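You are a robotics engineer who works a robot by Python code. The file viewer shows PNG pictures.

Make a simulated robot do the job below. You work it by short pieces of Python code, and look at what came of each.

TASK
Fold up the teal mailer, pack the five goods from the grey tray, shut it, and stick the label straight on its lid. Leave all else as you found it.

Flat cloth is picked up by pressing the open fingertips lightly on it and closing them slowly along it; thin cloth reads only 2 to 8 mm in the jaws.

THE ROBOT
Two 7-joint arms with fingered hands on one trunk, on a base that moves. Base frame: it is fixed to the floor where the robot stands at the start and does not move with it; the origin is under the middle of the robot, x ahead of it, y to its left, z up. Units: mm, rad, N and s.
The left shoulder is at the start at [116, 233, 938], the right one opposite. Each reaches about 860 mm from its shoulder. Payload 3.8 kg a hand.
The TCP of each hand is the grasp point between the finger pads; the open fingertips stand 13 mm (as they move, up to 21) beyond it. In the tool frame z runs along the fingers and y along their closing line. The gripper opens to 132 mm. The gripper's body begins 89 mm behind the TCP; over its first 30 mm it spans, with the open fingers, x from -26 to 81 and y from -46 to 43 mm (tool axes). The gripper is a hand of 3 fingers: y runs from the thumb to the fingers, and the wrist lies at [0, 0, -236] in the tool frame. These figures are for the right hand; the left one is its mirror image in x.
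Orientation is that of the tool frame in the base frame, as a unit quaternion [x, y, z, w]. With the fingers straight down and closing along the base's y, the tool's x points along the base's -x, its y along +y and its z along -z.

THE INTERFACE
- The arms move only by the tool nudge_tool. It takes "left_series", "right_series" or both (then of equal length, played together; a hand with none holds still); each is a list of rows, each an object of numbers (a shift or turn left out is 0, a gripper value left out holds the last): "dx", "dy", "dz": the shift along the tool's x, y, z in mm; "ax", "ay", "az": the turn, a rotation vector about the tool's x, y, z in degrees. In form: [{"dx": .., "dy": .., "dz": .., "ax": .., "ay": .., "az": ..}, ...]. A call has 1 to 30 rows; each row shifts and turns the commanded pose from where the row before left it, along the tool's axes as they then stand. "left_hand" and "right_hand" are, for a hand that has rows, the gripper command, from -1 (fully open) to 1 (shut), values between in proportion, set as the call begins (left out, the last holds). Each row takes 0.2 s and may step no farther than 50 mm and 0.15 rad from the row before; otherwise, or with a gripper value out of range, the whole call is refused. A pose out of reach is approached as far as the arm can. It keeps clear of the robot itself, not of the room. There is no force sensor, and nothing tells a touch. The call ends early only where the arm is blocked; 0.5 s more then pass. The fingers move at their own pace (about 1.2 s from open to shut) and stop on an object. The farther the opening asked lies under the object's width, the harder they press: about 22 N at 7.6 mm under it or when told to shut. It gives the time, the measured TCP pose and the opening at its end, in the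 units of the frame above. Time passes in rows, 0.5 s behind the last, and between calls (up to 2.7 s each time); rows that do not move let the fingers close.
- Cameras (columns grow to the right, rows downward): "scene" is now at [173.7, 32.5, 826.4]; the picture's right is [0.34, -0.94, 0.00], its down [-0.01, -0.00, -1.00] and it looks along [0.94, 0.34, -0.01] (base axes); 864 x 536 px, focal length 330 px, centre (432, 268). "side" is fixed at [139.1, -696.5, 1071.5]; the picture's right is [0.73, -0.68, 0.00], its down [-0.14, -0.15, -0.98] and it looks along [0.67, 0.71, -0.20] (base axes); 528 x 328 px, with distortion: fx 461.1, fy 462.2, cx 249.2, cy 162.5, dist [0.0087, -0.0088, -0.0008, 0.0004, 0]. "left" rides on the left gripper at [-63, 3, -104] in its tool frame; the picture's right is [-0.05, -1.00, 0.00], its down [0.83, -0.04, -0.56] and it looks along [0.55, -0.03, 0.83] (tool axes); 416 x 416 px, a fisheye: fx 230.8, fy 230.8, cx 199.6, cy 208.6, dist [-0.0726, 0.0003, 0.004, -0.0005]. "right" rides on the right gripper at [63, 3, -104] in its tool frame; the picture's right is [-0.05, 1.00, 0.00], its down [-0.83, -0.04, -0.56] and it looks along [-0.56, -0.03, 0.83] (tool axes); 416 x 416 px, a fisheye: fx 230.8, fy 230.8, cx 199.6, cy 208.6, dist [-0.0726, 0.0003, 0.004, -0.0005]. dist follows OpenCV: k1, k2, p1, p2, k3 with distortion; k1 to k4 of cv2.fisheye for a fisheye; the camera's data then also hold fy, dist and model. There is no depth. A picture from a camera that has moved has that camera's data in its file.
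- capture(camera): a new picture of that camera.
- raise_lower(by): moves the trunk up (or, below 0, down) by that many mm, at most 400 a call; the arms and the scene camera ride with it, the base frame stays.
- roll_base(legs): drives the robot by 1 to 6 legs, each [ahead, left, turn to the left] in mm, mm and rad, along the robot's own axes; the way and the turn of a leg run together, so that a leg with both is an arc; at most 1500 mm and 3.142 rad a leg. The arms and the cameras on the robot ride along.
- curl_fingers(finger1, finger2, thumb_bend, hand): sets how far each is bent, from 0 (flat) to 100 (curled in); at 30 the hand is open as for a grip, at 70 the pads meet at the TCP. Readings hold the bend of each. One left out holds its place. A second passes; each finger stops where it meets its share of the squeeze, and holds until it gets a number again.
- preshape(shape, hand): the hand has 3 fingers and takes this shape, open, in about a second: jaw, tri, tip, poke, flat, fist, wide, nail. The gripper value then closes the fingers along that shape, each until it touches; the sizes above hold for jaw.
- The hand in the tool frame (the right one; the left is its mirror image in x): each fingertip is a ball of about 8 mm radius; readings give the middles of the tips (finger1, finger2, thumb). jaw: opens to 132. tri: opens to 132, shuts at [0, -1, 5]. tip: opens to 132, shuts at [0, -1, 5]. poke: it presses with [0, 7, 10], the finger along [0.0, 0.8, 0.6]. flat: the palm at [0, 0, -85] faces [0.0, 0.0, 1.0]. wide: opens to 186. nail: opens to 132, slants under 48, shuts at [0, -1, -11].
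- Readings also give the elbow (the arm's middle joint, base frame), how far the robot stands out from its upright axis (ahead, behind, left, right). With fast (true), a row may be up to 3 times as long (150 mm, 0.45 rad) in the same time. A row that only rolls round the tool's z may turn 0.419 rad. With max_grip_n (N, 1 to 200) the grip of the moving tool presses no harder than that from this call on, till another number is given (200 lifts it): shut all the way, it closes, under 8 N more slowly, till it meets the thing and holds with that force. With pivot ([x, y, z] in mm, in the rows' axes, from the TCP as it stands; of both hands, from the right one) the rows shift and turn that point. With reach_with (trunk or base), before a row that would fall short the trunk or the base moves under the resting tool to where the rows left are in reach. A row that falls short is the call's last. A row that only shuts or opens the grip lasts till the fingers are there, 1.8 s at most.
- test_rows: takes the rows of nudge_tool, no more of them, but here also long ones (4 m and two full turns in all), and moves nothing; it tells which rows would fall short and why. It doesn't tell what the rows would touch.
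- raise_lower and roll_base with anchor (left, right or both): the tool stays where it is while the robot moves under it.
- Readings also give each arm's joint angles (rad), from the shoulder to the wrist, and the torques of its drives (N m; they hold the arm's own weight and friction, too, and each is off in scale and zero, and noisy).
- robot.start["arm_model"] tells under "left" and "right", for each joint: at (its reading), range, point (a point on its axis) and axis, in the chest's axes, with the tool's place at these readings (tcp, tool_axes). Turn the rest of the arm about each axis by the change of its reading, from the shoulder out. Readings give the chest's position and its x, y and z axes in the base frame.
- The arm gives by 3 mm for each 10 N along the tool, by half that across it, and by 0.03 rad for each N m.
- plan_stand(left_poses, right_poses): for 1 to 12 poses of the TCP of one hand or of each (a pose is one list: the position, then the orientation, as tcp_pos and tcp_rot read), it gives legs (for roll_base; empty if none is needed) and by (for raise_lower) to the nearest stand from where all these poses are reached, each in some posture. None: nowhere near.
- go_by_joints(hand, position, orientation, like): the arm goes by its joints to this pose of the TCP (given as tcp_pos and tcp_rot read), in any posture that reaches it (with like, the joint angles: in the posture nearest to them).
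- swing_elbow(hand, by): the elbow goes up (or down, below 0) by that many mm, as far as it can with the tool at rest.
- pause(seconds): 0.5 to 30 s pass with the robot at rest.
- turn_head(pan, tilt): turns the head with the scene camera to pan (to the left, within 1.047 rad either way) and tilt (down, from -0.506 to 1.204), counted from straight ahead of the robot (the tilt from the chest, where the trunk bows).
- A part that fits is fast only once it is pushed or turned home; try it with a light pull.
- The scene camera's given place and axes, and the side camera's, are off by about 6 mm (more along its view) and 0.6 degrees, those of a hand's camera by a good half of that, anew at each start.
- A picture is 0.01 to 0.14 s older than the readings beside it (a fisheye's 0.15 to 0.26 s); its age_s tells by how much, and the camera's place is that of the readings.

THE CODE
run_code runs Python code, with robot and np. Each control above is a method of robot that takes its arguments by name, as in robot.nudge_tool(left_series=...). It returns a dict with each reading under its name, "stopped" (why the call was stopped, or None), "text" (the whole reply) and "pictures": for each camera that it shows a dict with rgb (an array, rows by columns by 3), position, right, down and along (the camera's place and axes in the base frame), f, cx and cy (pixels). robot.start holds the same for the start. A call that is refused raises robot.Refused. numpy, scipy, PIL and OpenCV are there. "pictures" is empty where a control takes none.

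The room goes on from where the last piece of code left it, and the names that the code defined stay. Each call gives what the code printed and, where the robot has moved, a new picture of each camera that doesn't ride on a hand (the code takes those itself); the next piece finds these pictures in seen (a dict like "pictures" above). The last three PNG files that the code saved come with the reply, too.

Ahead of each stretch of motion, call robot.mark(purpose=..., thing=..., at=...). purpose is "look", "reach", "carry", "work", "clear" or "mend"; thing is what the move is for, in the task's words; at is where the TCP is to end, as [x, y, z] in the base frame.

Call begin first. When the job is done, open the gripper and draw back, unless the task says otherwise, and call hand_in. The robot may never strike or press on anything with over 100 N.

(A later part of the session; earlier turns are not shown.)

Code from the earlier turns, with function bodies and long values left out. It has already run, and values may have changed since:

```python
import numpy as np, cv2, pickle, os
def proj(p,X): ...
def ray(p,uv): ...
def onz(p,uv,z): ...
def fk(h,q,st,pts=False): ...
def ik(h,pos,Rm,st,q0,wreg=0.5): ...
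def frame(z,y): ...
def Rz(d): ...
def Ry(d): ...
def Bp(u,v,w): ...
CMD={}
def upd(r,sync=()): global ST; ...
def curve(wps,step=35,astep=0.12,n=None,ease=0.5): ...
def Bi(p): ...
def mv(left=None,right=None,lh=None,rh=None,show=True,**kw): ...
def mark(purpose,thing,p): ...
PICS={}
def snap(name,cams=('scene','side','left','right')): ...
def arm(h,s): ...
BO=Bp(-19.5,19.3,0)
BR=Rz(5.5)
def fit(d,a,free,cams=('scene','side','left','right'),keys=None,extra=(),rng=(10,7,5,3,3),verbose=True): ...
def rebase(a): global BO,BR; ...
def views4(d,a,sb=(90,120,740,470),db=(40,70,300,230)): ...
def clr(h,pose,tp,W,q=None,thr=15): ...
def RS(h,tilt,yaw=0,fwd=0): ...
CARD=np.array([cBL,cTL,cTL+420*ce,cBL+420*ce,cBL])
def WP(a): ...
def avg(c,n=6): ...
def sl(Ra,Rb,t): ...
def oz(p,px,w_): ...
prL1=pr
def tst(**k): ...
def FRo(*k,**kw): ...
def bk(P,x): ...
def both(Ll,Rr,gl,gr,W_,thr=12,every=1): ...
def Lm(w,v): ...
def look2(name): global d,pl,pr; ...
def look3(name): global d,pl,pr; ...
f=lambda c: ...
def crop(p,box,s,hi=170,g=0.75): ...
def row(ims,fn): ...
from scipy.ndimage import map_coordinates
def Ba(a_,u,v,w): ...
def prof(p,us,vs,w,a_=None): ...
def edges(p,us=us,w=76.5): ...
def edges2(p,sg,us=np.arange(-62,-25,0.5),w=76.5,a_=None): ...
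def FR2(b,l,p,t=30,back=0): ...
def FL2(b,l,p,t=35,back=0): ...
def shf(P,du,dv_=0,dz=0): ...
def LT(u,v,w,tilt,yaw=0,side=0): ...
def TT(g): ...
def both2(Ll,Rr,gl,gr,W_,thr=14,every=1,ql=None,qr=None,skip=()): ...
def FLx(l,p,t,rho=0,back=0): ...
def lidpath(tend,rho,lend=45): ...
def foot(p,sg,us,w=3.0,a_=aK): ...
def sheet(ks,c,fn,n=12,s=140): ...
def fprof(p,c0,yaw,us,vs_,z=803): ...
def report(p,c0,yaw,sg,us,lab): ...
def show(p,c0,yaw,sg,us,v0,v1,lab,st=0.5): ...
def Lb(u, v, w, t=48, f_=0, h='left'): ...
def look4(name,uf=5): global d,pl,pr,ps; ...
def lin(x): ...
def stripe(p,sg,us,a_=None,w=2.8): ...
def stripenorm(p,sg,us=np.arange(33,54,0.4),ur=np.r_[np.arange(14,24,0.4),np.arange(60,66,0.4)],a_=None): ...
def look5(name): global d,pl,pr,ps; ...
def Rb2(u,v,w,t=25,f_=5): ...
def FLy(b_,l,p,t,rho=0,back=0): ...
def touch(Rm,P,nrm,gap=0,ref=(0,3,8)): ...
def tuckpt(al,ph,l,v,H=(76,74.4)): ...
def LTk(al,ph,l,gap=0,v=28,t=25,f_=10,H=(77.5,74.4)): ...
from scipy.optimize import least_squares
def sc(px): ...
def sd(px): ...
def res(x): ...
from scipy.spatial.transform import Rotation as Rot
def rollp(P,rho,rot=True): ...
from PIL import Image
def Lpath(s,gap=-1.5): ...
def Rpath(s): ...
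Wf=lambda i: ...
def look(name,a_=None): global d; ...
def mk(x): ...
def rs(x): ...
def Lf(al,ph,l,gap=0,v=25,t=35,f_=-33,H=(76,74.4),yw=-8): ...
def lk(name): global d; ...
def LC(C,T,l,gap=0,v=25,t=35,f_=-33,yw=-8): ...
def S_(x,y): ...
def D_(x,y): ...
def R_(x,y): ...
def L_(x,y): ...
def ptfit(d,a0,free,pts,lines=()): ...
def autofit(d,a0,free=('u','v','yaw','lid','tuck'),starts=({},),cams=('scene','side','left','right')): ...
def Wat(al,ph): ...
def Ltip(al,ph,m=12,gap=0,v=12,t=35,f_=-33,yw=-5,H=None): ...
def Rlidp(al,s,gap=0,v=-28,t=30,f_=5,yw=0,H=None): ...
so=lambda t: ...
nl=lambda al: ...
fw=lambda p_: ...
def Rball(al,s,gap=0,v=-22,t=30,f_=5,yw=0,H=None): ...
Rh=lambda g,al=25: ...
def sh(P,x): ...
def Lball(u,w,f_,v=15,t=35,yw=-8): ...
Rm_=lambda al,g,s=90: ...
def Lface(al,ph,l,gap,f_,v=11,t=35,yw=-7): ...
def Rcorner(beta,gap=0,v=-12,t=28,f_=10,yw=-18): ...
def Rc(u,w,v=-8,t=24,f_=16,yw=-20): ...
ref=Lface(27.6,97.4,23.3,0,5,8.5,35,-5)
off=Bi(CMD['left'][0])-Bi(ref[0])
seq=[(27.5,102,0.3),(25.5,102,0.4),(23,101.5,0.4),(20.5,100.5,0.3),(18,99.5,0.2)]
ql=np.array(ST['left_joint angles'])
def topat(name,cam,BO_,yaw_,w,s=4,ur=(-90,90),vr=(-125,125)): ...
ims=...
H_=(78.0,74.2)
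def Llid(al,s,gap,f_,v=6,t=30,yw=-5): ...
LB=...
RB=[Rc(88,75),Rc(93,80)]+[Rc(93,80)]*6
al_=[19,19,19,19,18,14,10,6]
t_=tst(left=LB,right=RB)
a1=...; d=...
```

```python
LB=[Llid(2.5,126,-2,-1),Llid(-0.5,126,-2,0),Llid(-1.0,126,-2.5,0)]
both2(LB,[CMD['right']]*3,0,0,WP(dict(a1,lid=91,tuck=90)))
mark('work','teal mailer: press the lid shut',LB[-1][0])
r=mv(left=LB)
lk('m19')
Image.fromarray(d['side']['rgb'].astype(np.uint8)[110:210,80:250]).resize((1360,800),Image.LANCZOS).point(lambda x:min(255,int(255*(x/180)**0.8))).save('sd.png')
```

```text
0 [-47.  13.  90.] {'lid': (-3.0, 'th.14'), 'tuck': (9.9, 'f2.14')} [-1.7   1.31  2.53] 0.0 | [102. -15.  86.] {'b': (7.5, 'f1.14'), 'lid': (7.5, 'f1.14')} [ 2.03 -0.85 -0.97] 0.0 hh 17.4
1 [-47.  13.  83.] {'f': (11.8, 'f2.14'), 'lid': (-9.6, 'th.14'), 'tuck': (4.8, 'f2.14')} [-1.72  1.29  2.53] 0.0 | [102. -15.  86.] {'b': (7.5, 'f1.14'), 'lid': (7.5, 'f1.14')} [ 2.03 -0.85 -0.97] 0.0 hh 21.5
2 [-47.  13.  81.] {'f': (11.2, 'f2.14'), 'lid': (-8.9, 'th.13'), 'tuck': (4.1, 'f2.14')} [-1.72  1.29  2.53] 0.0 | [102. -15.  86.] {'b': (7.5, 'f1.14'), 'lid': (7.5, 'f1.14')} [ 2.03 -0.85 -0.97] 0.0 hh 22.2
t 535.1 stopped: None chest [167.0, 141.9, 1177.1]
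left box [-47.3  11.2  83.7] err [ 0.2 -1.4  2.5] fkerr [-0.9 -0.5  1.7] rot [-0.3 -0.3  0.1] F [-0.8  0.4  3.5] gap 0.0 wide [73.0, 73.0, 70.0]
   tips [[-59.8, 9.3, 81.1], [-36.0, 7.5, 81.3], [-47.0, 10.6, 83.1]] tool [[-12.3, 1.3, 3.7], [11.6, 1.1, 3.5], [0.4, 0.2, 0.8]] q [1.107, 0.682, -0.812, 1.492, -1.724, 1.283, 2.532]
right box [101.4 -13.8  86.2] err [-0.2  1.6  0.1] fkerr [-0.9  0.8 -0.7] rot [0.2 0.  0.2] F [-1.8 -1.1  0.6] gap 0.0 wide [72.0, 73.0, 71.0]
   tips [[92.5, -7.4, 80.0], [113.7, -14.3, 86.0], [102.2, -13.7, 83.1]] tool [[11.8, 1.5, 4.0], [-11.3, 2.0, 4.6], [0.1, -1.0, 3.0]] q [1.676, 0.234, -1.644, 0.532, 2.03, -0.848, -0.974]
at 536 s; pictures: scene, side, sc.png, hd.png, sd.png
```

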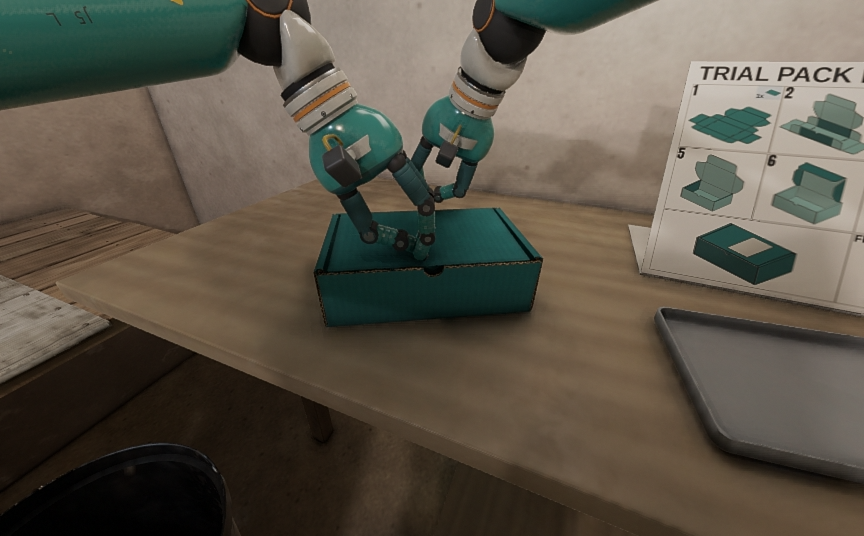

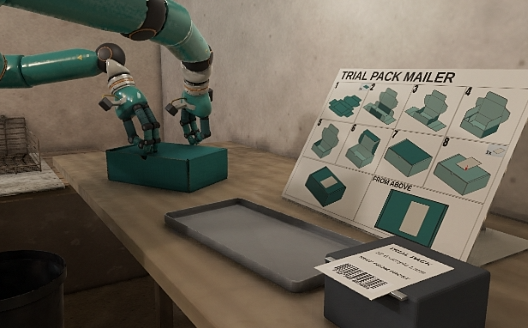

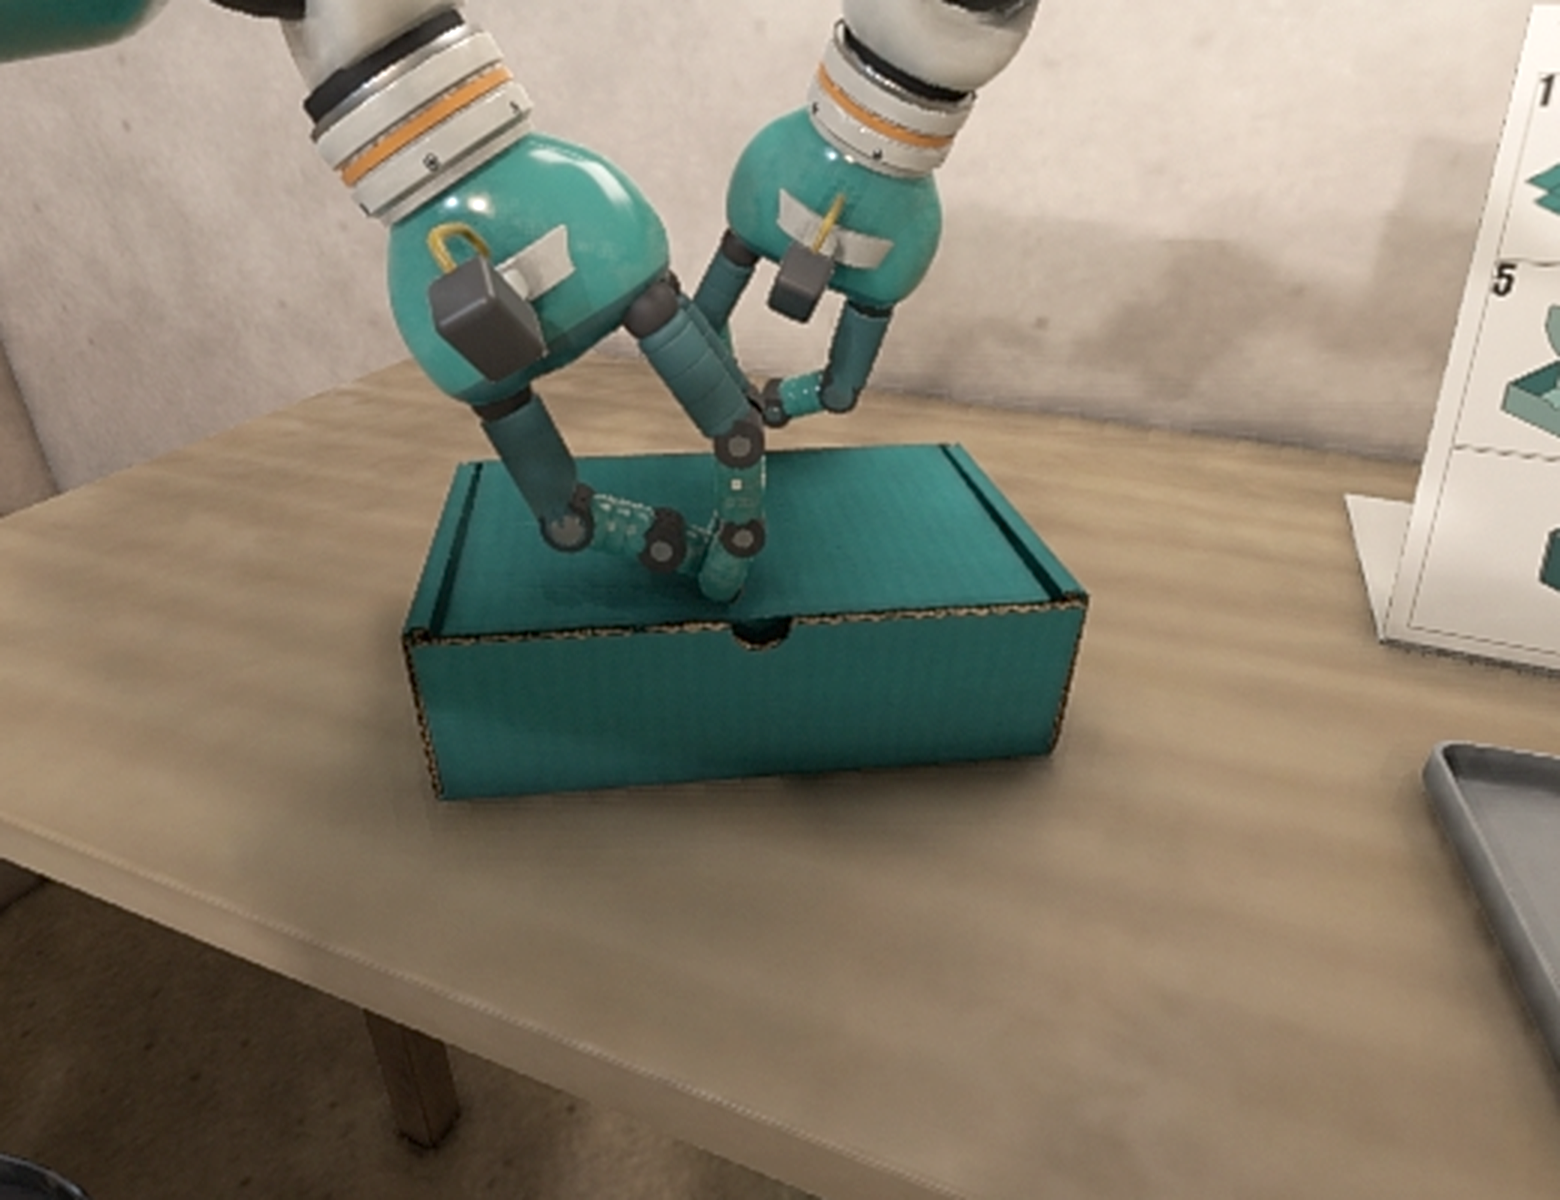

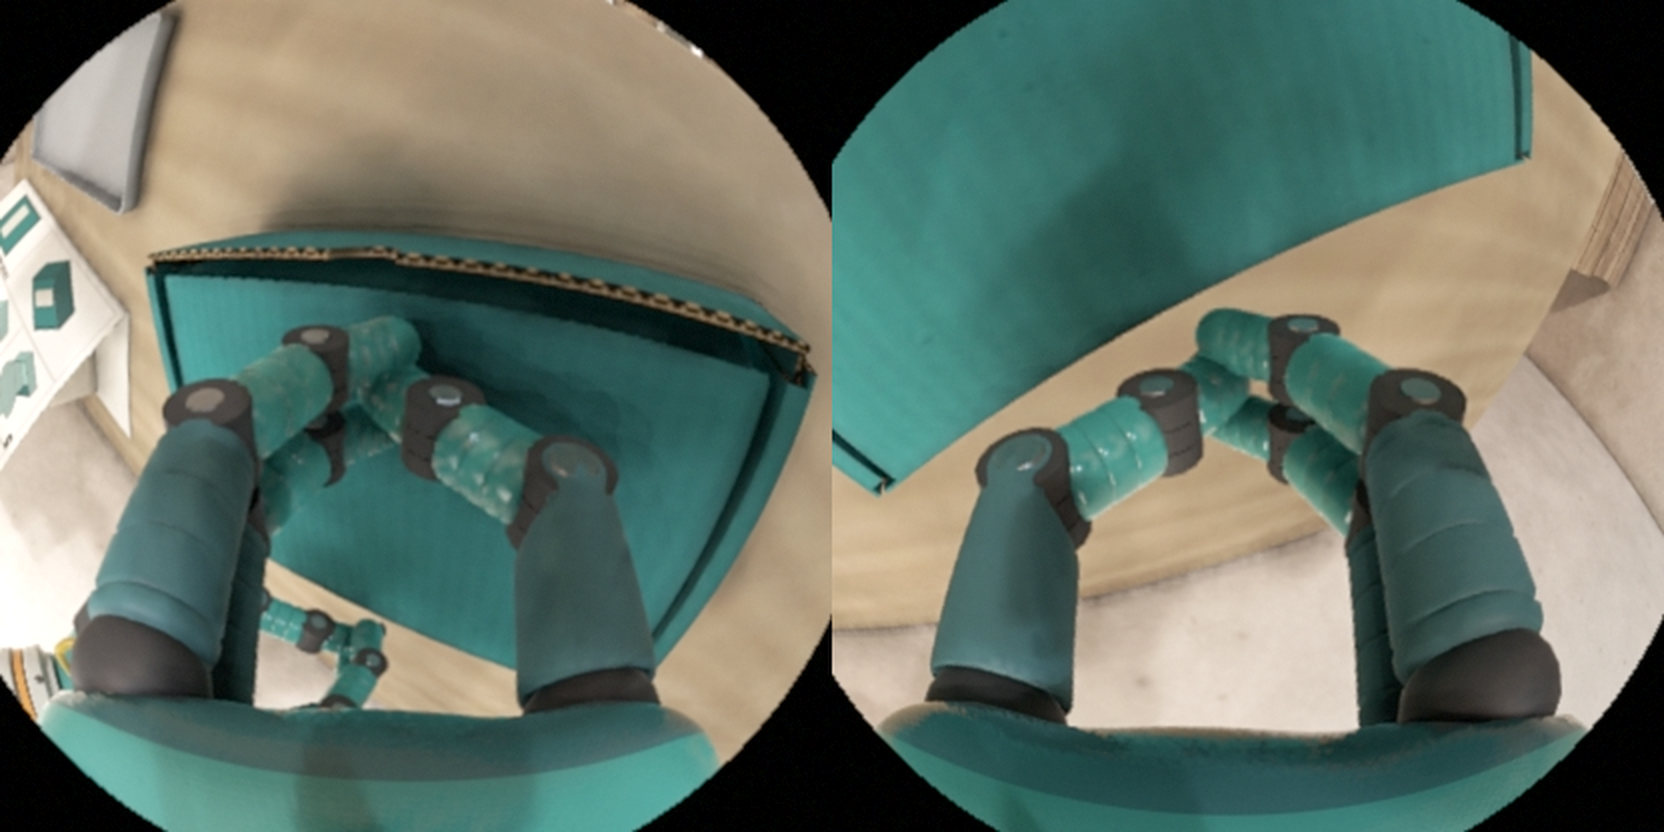

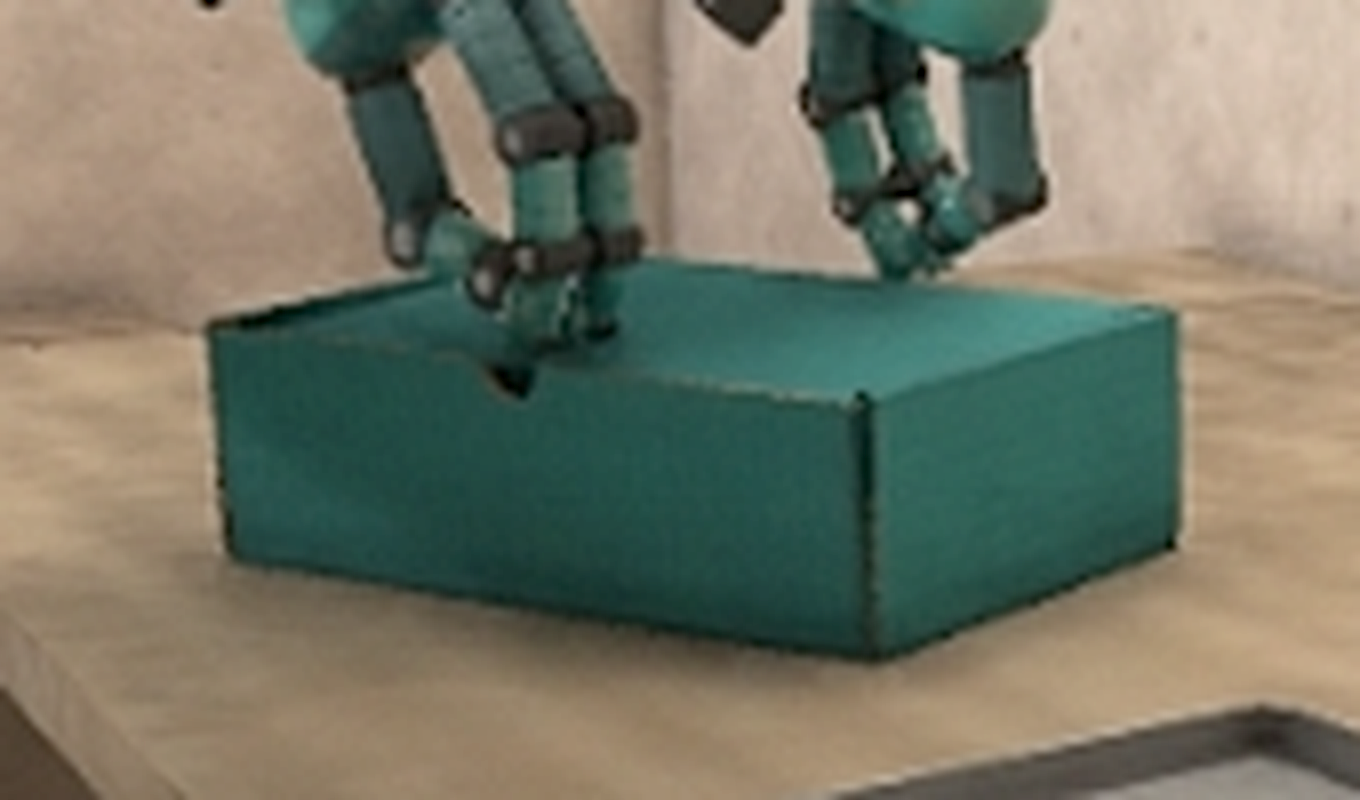

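```python
a1=fit(d,dict(a1,lid=91.5,tuck=87),['u','v','yaw','lid','b','f'],rng=(5,3,3))
Wm=WP(a1)
for k in ['f','lid']: print(k,np.array([Bi(p) for p in Wm[k]]).round(1).tolist())
ps=avg('side',8)
Image.fromarray(np.clip(ps['rgb'],0,255).astype(np.uint8)[225:328,300:500]).resize((1600,824),Image.LANCZOS).save('sd.png')
print(type(prL1), prL1.keys() if isinstance(prL1,dict) else '')
Image.fromarray(np.clip(prL1['rgb'],0,255).astype(np.uint8)).resize((1248,1248),Image.LANCZOS).save('hd.png')
print(prL1['position'])
```

```text
fit {'u': (0.6, 0.4), 'v': (-1.0, 0.3), 'yaw': (0.5, 0.1), 'lid': (92.0, 0.3), 'b': (91.3, 0.3), 'f': (87.7, 0.3)} {'scene': 92, 'side': 86, 'left': 81, 'right': 2} med 0.38
f [[-74.8, -119.1, 1.1], [-77.7, -119.1, 74.0], [-79.5, 115.9, 74.0], [-76.6, 115.9, 1.1], [-74.8, -119.1, 1.1]]
lid [[76.1, -109.4, 74.6], [-74.7, -110.6, 66.0], [-76.4, 107.4, 66.0], [74.4, 108.6, 74.6], [76.1, -109.4, 74.6]]
<class 'dict'> dict_keys(['position', 'right', 'down', 'along', 'f', 'cx', 'cy', 'fy', 'dist', 'model', 'age_s', 'rgb'])
[ 645.26 -279.4   957.2 ]
at 538 s; pictures: sd.png, hd.png
```

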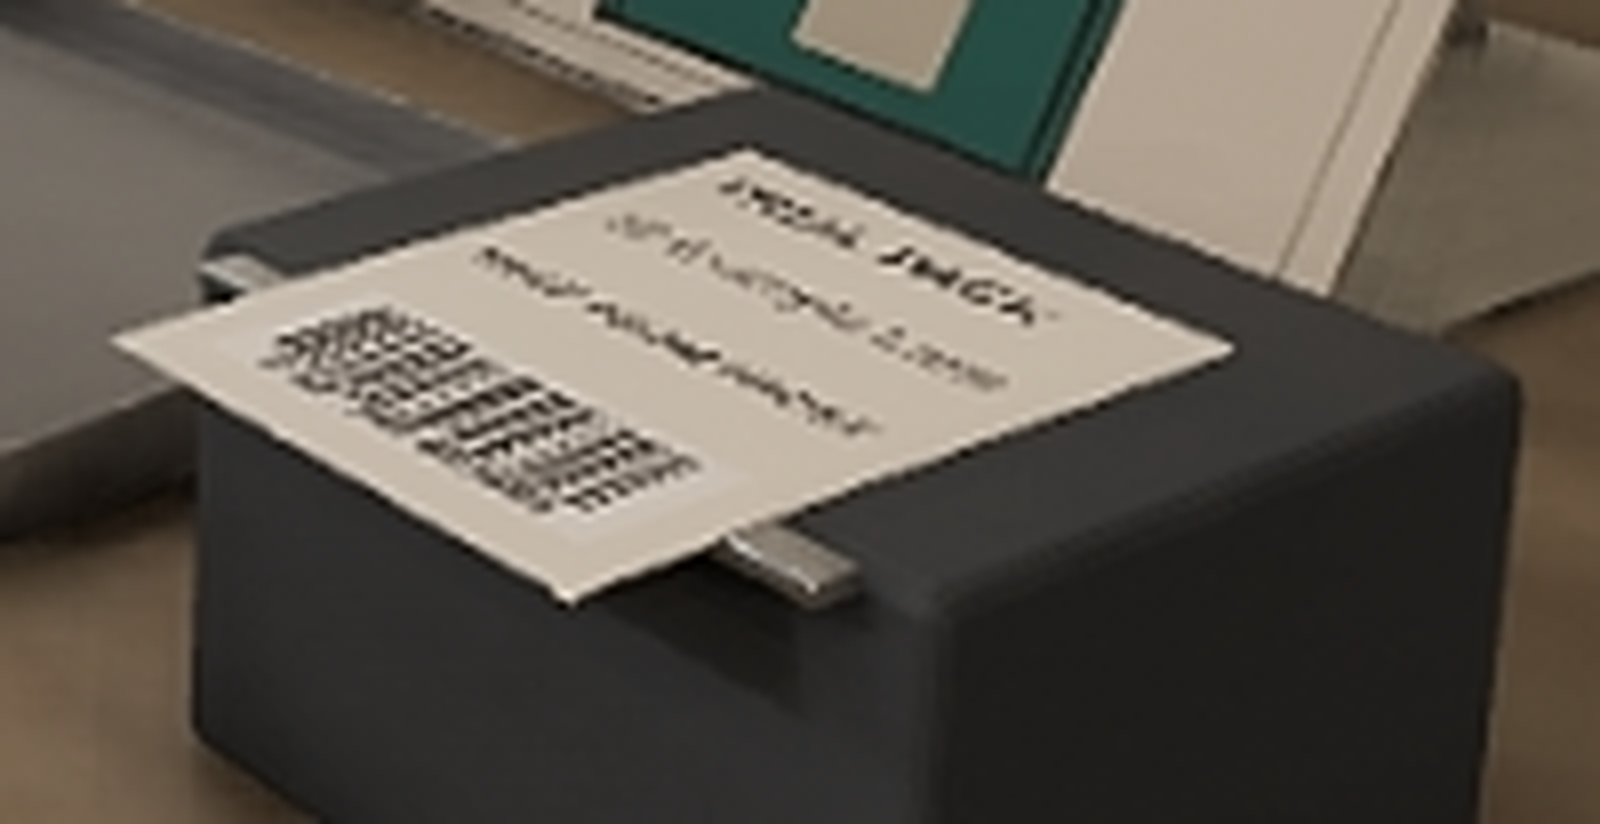

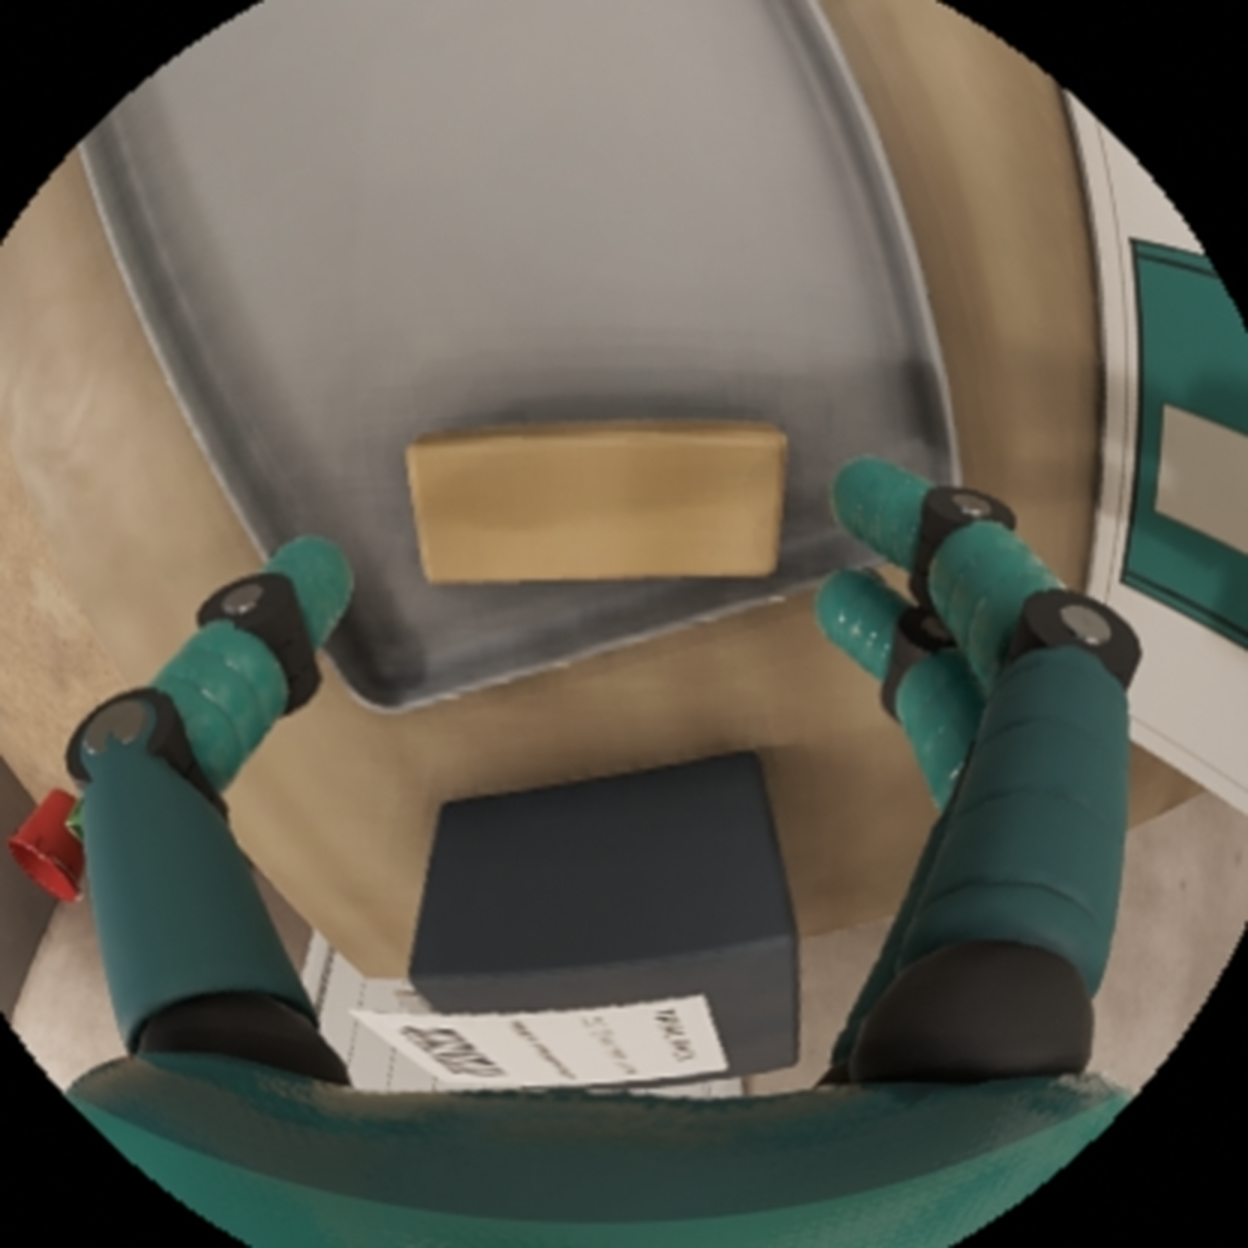

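```python
sp=lambda X,Y:(300+X/8-0.5,225+Y/8-0.5)
hp=lambda X,Y:(X/3-0.5,Y/3-0.5)
cs=dict(nl=sp(106,343),nr=sp(568,606),fr=sp(1238,350),fl=sp(745,148))
ch=dict(nl=hp(349,1011),fl=hp(704,996),fr=hp(728,1070))
def lab_c(x,w=None):
    cx,cy,z,yw,L_,W_=x[:6];R_=Rz(yw);c=np.array([cx,cy,z])
    return dict(nl=c+R_@[-L_/2,W_/2,0],nr=c+R_@[-L_/2,-W_/2,0],fr=c+R_@[L_/2,-W_/2,0],fl=c+R_@[L_/2,W_/2,0])
def rs(x):
    C=lab_c(x);o=[np.ravel(proj(ps,C[k]))-cs[k] for k in cs]+[np.ravel(proj(prL1,C[k]))-ch[k] for k in ch]
    return np.concatenate(o)
s_=least_squares(rs,[550,-510,890,0,110,75]);print(s_.x.round(1),s_.fun.round(1));LABX=s_.x
print({k:v.round(0) for k,v in lab_c(s_.x).items()})
z=s_.x[2]
for nm,px in dict(barR=sp(815,590),barR2=sp(862,565),barL=sp(203,270),topNR=sp(935,595),topFR=sp(1515,370),topFL=sp(760,85),topNL=sp(205,245)).items():
    P=np.ravel(onz(ps,px,z)) if False else None
import inspect
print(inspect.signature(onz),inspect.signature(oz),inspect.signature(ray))
```

```text
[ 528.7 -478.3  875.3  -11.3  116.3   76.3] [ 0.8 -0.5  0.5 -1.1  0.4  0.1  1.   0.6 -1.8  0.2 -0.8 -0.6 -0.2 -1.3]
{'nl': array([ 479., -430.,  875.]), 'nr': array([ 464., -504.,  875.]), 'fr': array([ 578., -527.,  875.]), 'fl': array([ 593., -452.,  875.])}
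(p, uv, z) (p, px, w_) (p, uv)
at 538 s; pictures: none, as the robot has not moved
```

```python
LC_=np.array(LABX[:3]);LR_=Rz(LABX[3])
for nm,px in dict(barR=sp(815,590),barR2=sp(862,565),barL=sp(203,270),topNR=sp(935,595),topFR=sp(1515,370),topFL=sp(760,85),topNL=sp(205,245)).items():
    P=np.ravel(onz(ps,px,874.3));print(nm,(LR_.T@(P-LC_)).round(1))
print('botNL',(LR_.T@(np.ravel(onz(ps,sp(197,735),800.2))-LC_)).round(1))
for nm,px in dict(tNL=hp(411,975),tFL=hp(797,932),tFR=hp(799,1062)).items(): print(nm,(LR_.T@(np.ravel(onz(prL1,px,873))-LC_)).round(1))
for nm,px in dict(bNL=hp(441,803),bFL=hp(757,752)).items(): print(nm,(LR_.T@(np.ravel(onz(prL1,px,800.2))-LC_)).round(1))
# best earlier views of the card
best=[]
Pc=np.array([850,-330,880.])
for k,v in PICS.items():
    for c in ('scene','right'):
        if isinstance(v,dict) and c in v:
            p=v[c];px=np.ravel(proj(p,Pc));h,w=p['rgb'].shape[:2]
            if 60<px[0]<w-60 and 60<px[1]<h-60 and (Pc-np.array(p['position']))@np.array(p['along'])>0: best.append((round(np.linalg.norm(Pc-np.array(p['position']))/p['f'],2),k,c))
print(sorted(best)[:12])
Image.fromarray(np.clip(ps['rgb'],0,255).astype(np.uint8)[110:260,290:510]).resize((1540,1050),Image.LANCZOS).save('sd.png')
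```

```text
barR [-33.2 -49.6  -1. ]
barR2 [-24.3 -48.6  -1. ]
barL [-32.9  50.1  -1. ]
topNR [-23.  -57.2  -1. ]
topFR [ 83.9 -57.9  -1. ]
topFL [82.4 57.8 -1. ]
topNL [-27.2  56.1  -1. ]
botNL [-22.9  58.9 -75.1]
tNL [-19.5  62.4  -2.3]
tFL [85.9 61.3 -2.3]
tFR [ 85.6 -59.8  -2.3]
bNL [-23.3  57.5 -75.1]
bFL [ 86.2  55.1 -75.1]
[(np.float64(1.88), 'c10', 'right'), (np.float64(1.88), 'c9', 'right'), (np.float64(2.31), 'p1', 'scene'), (np.float64(3.35), 'p1', 'right')]
at 538 s; pictures: sd.png
```

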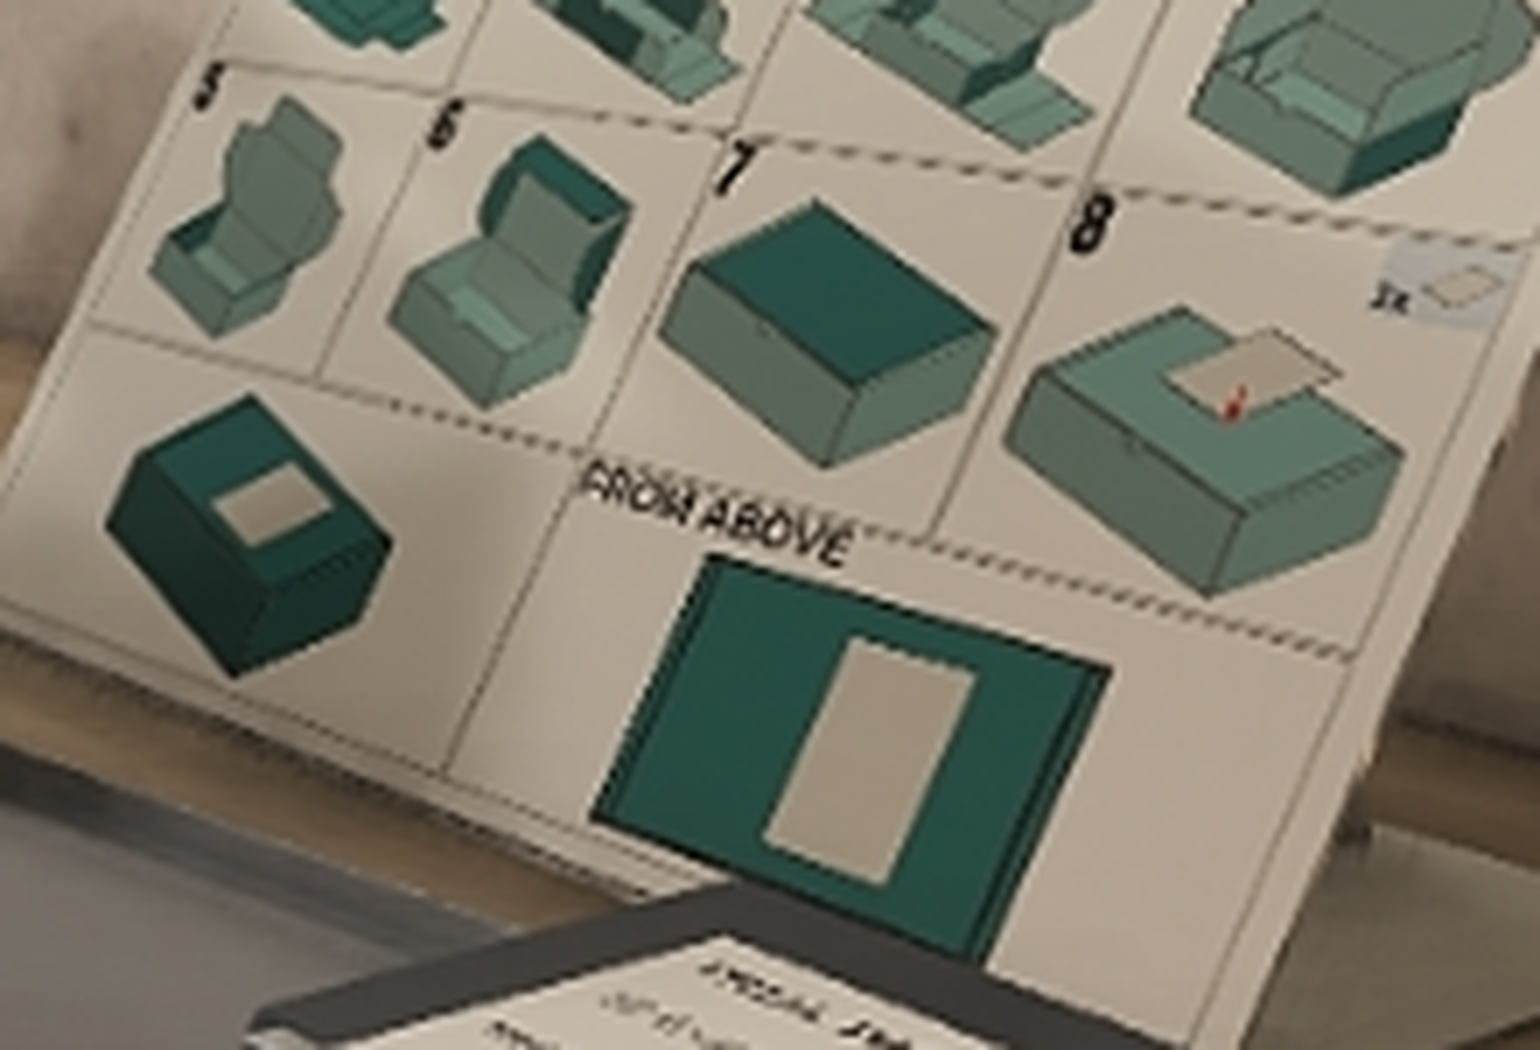

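```python
import cv2
def inter(a_,b_,c_,d_):
    l1=np.cross([*a_,1],[*b_,1]);l2=np.cross([*c_,1],[*d_,1]);p=np.cross(l1,l2);return p[:2]/p[2]
BRc=inter((590,820),(735,880),(1115,667),(988,965));print(BRc)
Hm=cv2.getPerspectiveTransform(np.float32([(708,552),(1115,667),BRc,(590,820)]),np.float32([(120.3,77),(-120.3,77),(-120.3,-77),(120.3,-77)]))
lab=cv2.perspectiveTransform(np.float32([[(853,635),(977,672),(885,889),(761,838)]]),Hm)[0];print(lab.round(1),lab.mean(0))
p=PICS['p1']['scene'];px=np.ravel(proj(p,np.array([850,-330,880.])));print(px)
x0,y0=int(px[0]),int(px[1])
Image.fromarray(np.clip(p['rgb'],0,255).astype(np.uint8)[max(0,y0-150):y0+70,max(0,x0-200):x0+80]).resize((1400,1100),Image.LANCZOS).save('sc.png')
```

```text
[980.87 981.74]
[[ 15.9  56.7]
 [-56.3  56.8]
 [-57.  -54.1]
 [ 17.9 -53.1]] [-19.87   1.56]
[751.39 233.81]
at 538 s; pictures: sc.png
```

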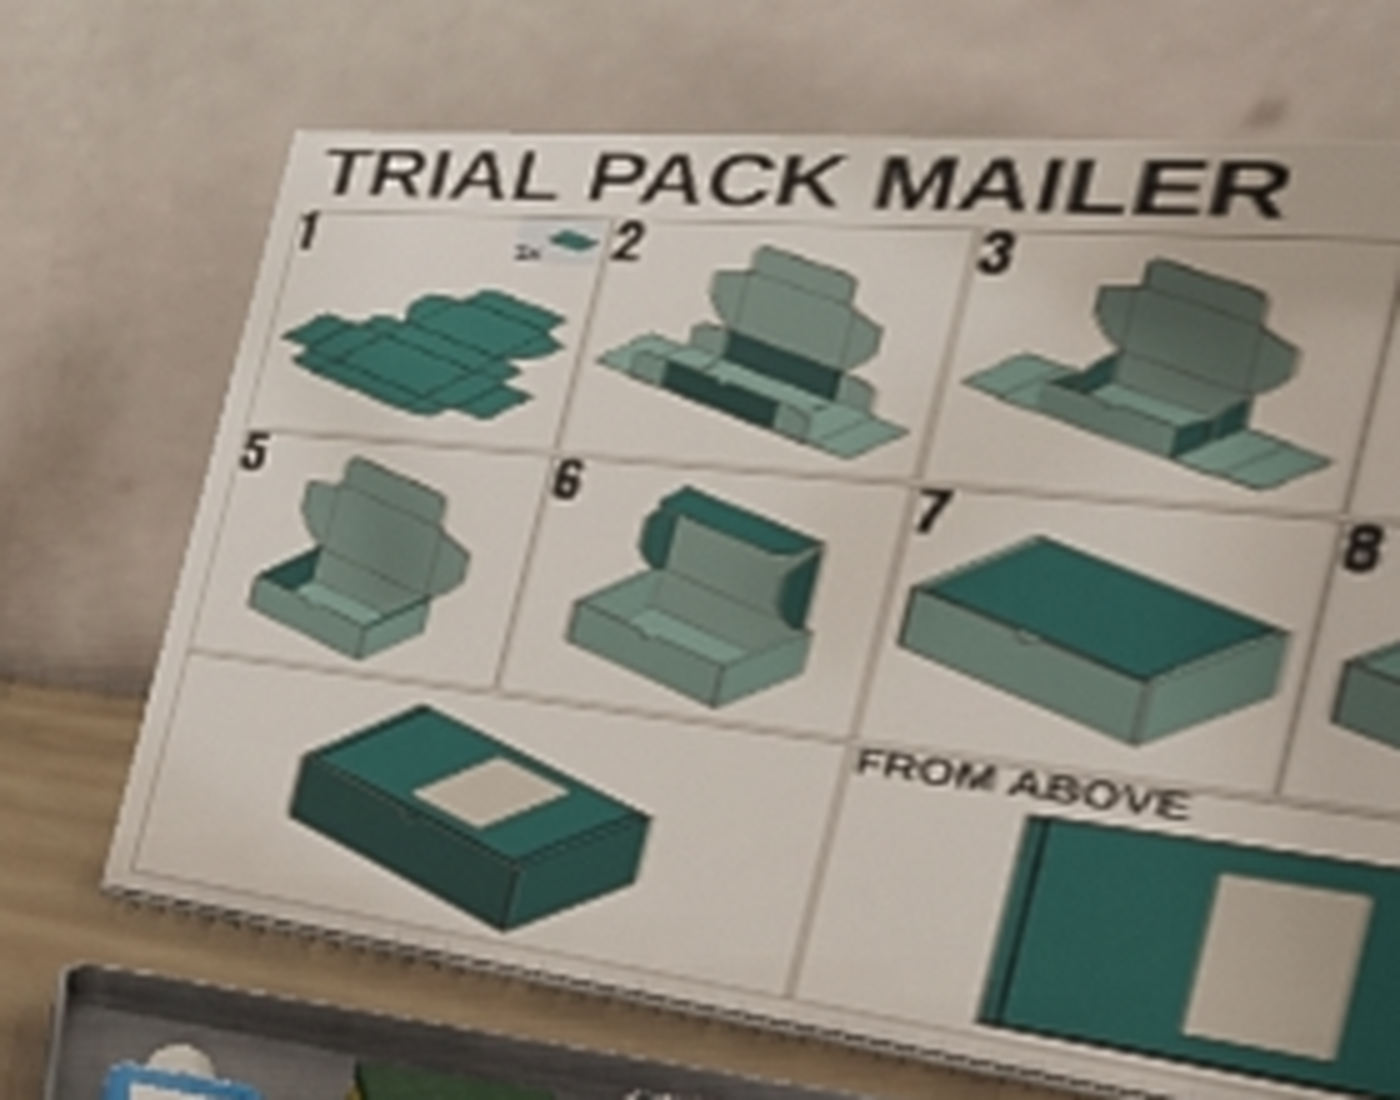

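```python
a=rebase(dict(a1,z=0.))
print('table edge',[np.ravel(onz(ps,px,800.2)).round(0) for px in ((166,322),(120,255),(80,200))])
print(CARD.round(0))
def Rlab(yaw,pitch,thumb):  # z ahead, pitched down; thumb 'up' or 'down'
    return Rz(yaw)@Ry(pitch)@frame((1,0,0),(0,0,-1 if thumb=='up' else 1))
print(Rlab(0,10,'up').round(2))
qr0=np.array(ST['right_joint angles']);ql0=np.array(ST['left_joint angles'])
byaw=np.degrees(np.arctan2(BR[1,0],BR[0,0]))
for th in ('up','down'):
    Rg=Rlab(LABX[3],5 if th=='up' else -3,th)
    G=(LC_+LR_@np.array([-45,0,0])-Rg@np.array([0,-1,4.5]),Rg)
    pre=(G[0]+LR_@np.array([-45,0,3]),Rg)
    R0=CMD['right'];so=lambda t:sl(R0[1],Rg,t)
    wps=[R0,(R0[0]+[-15,-25,55],so(0.05)),(np.array([660,20,990.]),so(0.4)),(np.array([480,-280,950.]),so(0.85)),pre]
    Rs=curve(wps,step=45,astep=0.14);q=qr0.copy();print(th,len(Rs),np.degrees(Rot.from_matrix(R0[1].T@Rg).magnitude()).round(0),tst(right=Rs))
    for i,P in enumerate(Rs+[G]):
        q,e=ik('right',*P,ST,q,0.5)
        if i%4==0 or i>=len(Rs)-1: print('  ',i,P[0].round(0),round(e,1),q.round(2),fk('right',q,ST)[0].round(0) if False else '')
    Rp_=Rlab(byaw,23 if th=='up' else 15,th);PL=(Bp(-44,-20,110),Rp_)
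    Rs2=curve([G,(G[0]+[-20,30,60],sl(Rg,Rp_,.1)),(np.array([560,-120,970.]),sl(Rg,Rp_,.55)),PL],step=45,astep=.14)
    for i,P in enumerate(Rs2):
        q,e=ik('right',*P,ST,q,0.5)
        if i%4==0 or i>=len(Rs2)-1: print('  >',i,P[0].round(0),round(e,1),q.round(2))
print([ (j['range']) for j in robot.start['arm_model']['right']['joints']] if 'joints' in robot.start['arm_model']['right'] else robot.start['arm_model']['right'].keys())
```

```text
BO [746.86 238.57 800.2 ] yaw 17.68
table edge [array([ 384., -306.,  800.]), array([ 435., -107.,  800.]), array([513., 208., 800.])]
[[ 832.  -63.  802.]
 [ 973.  -95. 1064.]
 [ 889. -506. 1064.]
 [ 748. -474.  802.]
 [ 832.  -63.  802.]]
[[ 0.   -0.17  0.98]
 [-1.    0.    0.  ]
 [ 0.   -0.98 -0.17]]
up 25 119.0 right hand would fall short: row 12, 13, 14, 15, 16, 17, 18, 19, 20, 21, 22, 23, 24, 25 (row 12: joint 3, 4 at its end (1 is at the shoulder); short by 10.0 mm and 0.017 
   0 [844. 248. 907.] 0.0 [ 1.73  0.31 -1.68  0.68  2.   -0.84 -0.89] 
   4 [798. 185. 963.] 0.0 [ 1.97  0.6  -1.89  1.31  1.75 -0.79 -0.55] 
   8 [689.  59. 989.] 0.0 [ 2.24  0.9  -2.11  2.08  1.2  -0.94 -0.11] 
   12 [585. -86. 983.] 37.4 [ 2.45  0.82 -2.57  2.51  0.81 -1.14  0.17] 
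   16 [ 498. -235.  959.] 58.3 [ 1.23  1.65 -2.57  2.51 -1.04 -1.71 -0.33] 
   20 [ 454. -367.  921.] 0.0 [ 1.05  1.87 -2.57  2.31 -1.23 -1.62 -0.27] 
   24 [ 436. -460.  878.] 0.0 [ 0.81  1.62 -2.53  1.83 -1.14 -1.86 -0.  ] 
   25 [ 480. -469.  875.] 0.0 [ 0.9   1.63 -2.5   1.79 -1.11 -1.73  0.01] 
  > 0 [ 473. -462.  895.] 0.0 [ 0.94  1.72 -2.52  1.86 -1.19 -1.7  -0.02]
  > 4 [ 466. -397.  947.] 0.0 [ 1.02  2.03 -2.46  2.17 -1.42 -1.44 -0.21]
  > 8 [ 512. -248.  966.] 8.5 [ 1.32  1.96 -2.57  2.51 -1.28 -1.33 -0.65]
  > 12 [575. -82. 969.] 40.5 [ 1.57  1.06 -2.57  2.51 -0.71 -1.93 -0.75]
  > 16 [637.  61. 951.] 0.0 [ 1.98  0.6  -2.41  2.43  0.06 -1.72 -0.49]
  > 20 [691. 170. 922.] 0.0 [ 1.97  0.43 -2.26  2.07  0.2  -1.41 -0.59]
  > 22 [711. 206. 910.] 0.0 [ 1.95  0.37 -2.23  1.92  0.23 -1.3  -0.63]
down 25 107.0 right hand would fall short: row 11, 12, 13, 14, 15, 16 (row 11: joint 4 at its end (1 is at the shoulder); short by 21.0 mm and 0.052 rad; another posture of the arm rea
   0 [844. 248. 907.] 0.0 [ 1.72  0.34 -1.68  0.73  2.   -0.79 -0.84] 
   4 [798. 185. 963.] 0.0 [ 1.93  0.75 -1.92  1.51  1.51 -0.45  0.02] 
   8 [689.  59. 989.] 0.0 [ 1.56  1.3  -1.6   2.31  0.43 -0.81  0.92] 
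   12 [585. -86. 983.] 32.8 [ 1.78  1.67 -2.57  2.51 -0.94 -0.98  1.96] 
   16 [ 498. -235.  959.] 0.0 [ 1.2   1.84 -2.57  2.49 -1.4  -1.5   2.28] 
   20 [ 454. -367.  922.] 0.0 [ 0.92  1.69 -2.55  2.11 -1.34 -1.9   2.76] 
   24 [ 436. -460.  879.] 0.1 [-0.55  1.55 -0.81  1.75 -1.43 -1.56  3.  ] 
   25 [ 480. -469.  876.] 0.0 [-0.52  1.52 -0.68  1.7  -1.43 -1.4   3.  ] 
  > 0 [ 473. -462.  896.] 0.0 [-0.59  1.6  -0.67  1.78 -1.4  -1.46  3.  ]
  > 4 [ 466. -397.  948.] 0.0 [-0.73  1.86 -0.68  2.1  -1.34 -1.63  2.9 ]
  > 8 [ 512. -248.  966.] 0.0 [-0.56  1.78 -0.58  2.48 -1.24 -1.4   2.41]
  > 12 [575. -81. 969.] 18.2 [-0.4   0.01 -0.01  2.51  0.26 -0.49 -0.21]
  > 16 [637.  61. 951.] 0.0 [-0.18 -0.4  -0.23  2.35 -0.04 -0.73 -0.42]
  > 20 [691. 170. 922.] 0.0 [ 0.07 -0.4  -0.3   2.01 -0.34 -0.68 -0.12]
  > 22 [711. 206. 910.] 0.0 [ 0.18 -0.4  -0.3   1.86 -0.41 -0.66 -0.01]
dict_keys(['at', 'range', 'point', 'axis', 'slides', 'tcp', 'tool_axes'])
at 542 s; pictures: scene, side
```

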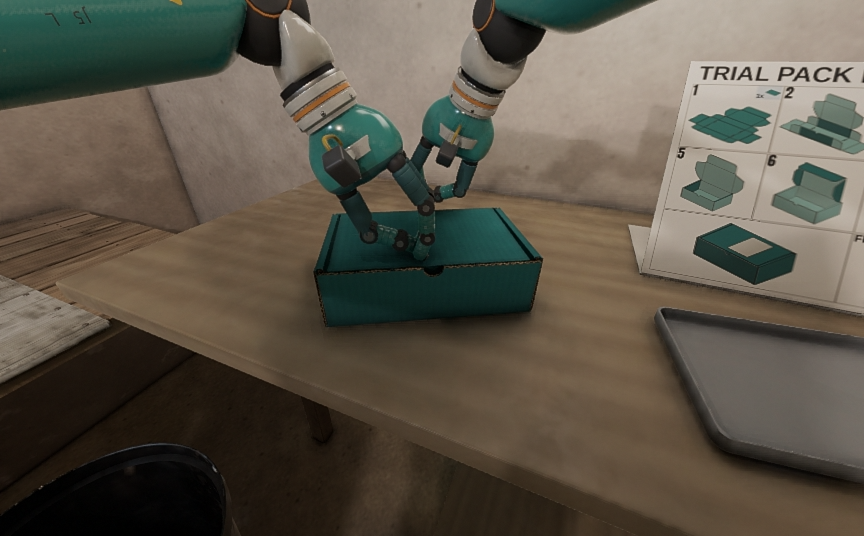

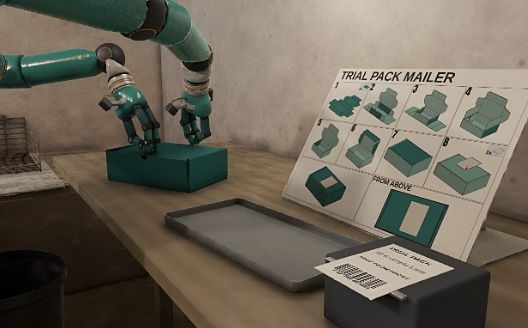

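```python
P_,A_,tcp_=arm('right',ST);print(np.round(P_,0)); print(robot.start['arm_model']['right']['range'])
Rg=Rlab(LABX[3],5,'up')
G=(LC_+LR_@np.array([-45,0,0])-Rg@np.array([0,-1,4.5]),Rg)
pre=(G[0]+LR_@np.array([-32,0,1]),Rg)
R0=CMD['right'];so=lambda t:sl(R0[1],Rg,t)
def run(Rs,q,ev=4,W=None,g=30):
    for i,P in enumerate(Rs):
        q,e=ik('right',*P,ST,q,0.5)
        if i%ev==0 or i>=len(Rs)-1: print('  ',i,P[0].round(0),round(e,1),q.round(2),f(clr('right',P,TT(g),W,q,30)) if W else '')
    return q
def boxp(c,R_,x0,x1,y0,y1,z0,z1):
    T=lambda x,y,z:c+R_@np.array([x,y,z])
    return dict(dtop=np.array([T(x0,y0,z1),T(x1,y0,z1),T(x1,y1,z1),T(x0,y1,z1),T(x0,y0,z1)]),dfront=np.array([T(x0,y0,z0),T(x0,y1,z0),T(x0,y1,z1),T(x0,y0,z1),T(x0,y0,z0)]),dleft=np.array([T(x0,y1,z0),T(x1,y1,z0),T(x1,y1,z1),T(x0,y1,z1),T(x0,y1,z0)]))
C4=lab_c(LABX)
WL=dict(WP(a),**boxp(LC_,LR_,-23,86,-59,59,-75,-1),label=np.array([C4[k] for k in ('nl','nr','fr','fl','nl')]))
wps=[R0,(R0[0]+[-12,-28,50],so(0.04)),(np.array([735,30,975.]),so(0.25)),(np.array([600,-215,965.]),so(0.55)),(np.array([465,-385,915.]),so(0.88)),(G[0]+LR_@np.array([-50,12,6]),so(0.99)),pre]
Rs=curve(wps,step=47,astep=0.14);print(len(Rs),tst(right=Rs))
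q=run(Rs,qr0.copy(),2,WL)
```

```text
[[ 203.  -29. 1174.]
 [ 232.  -89. 1192.]
 [ 326.  -72. 1185.]
 [ 542.   -3. 1158.]
 [ 632.   36. 1142.]
 [ 783.  161. 1093.]
 [ 798.  183. 1045.]]
[[-1.15192, 2.96706], [-0.40143, 2.56563], [-2.56563, 2.56563], [0.03491, 2.51327], [-2.86234, 2.86234], [-2.00713, 2.00713], [-3.00197, 3.00197]]
24 right hand would fall short: row 14, 15, 16, 17, 18, 19, 20, 21, 22, 23 (row 14: joint 3, 4 at its end (1 is at the shoulder); short by 20.0 mm and 0.052 rad; another pos
   0 [844. 246. 908.] 0.0 [ 1.73  0.32 -1.68  0.68  2.   -0.84 -0.89] {'b': (16.8, 'th.14'), 'lid': (16.8, 'th.14')}
   2 [831. 216. 941.] 0.0 [ 1.83  0.48 -1.76  0.98  1.92 -0.82 -0.75] {}
   4 [804. 162. 959.] 0.0 [ 1.94  0.67 -1.87  1.32  1.78 -0.77 -0.6 ] {}
   6 [765.  87. 972.] 0.0 [ 2.05  0.88 -1.99  1.68  1.55 -0.76 -0.44] {}
   8 [723.   7. 975.] 0.0 [ 2.12  1.08 -2.1   1.99  1.26 -0.82 -0.32] {}
   10 [681. -74. 973.] 0.0 [ 2.16  1.3  -2.21  2.26  0.95 -0.94 -0.29] {}
   12 [ 636. -156.  969.] 0.0 [ 2.14  1.58 -2.35  2.47  0.6  -1.07 -0.39] {}
   14 [ 588. -232.  963.] 21.5 [ 2.18  1.98 -2.57  2.51  0.3  -0.98 -0.75] {}
   16 [ 535. -296.  949.] 20.4 [ 1.77  2.27 -2.57  2.51 -0.51 -0.83 -0.62] {}
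   18 [ 487. -353.  928.] 0.0 [ 1.33  2.11 -2.57  2.43 -1.04 -1.2  -0.3 ] {}
   20 [ 452. -405.  905.] 0.0 [ 1.03  1.85 -2.57  2.17 -1.21 -1.6  -0.13] {'label': (23.8, 'f1.14')}
   22 [ 433. -448.  880.] 0.0 [ 0.82  1.64 -2.54  1.89 -1.16 -1.86 -0.03] {'table': (23.7, 'f1.4')}
   23 [ 449. -462.  876.] 0.0 [ 0.83  1.62 -2.52  1.82 -1.13 -1.83  0.  ] {'label': (19.3, 'th.14'), 'table': (18.7, 'f1.4')}
at 544 s; pictures: scene, side
```

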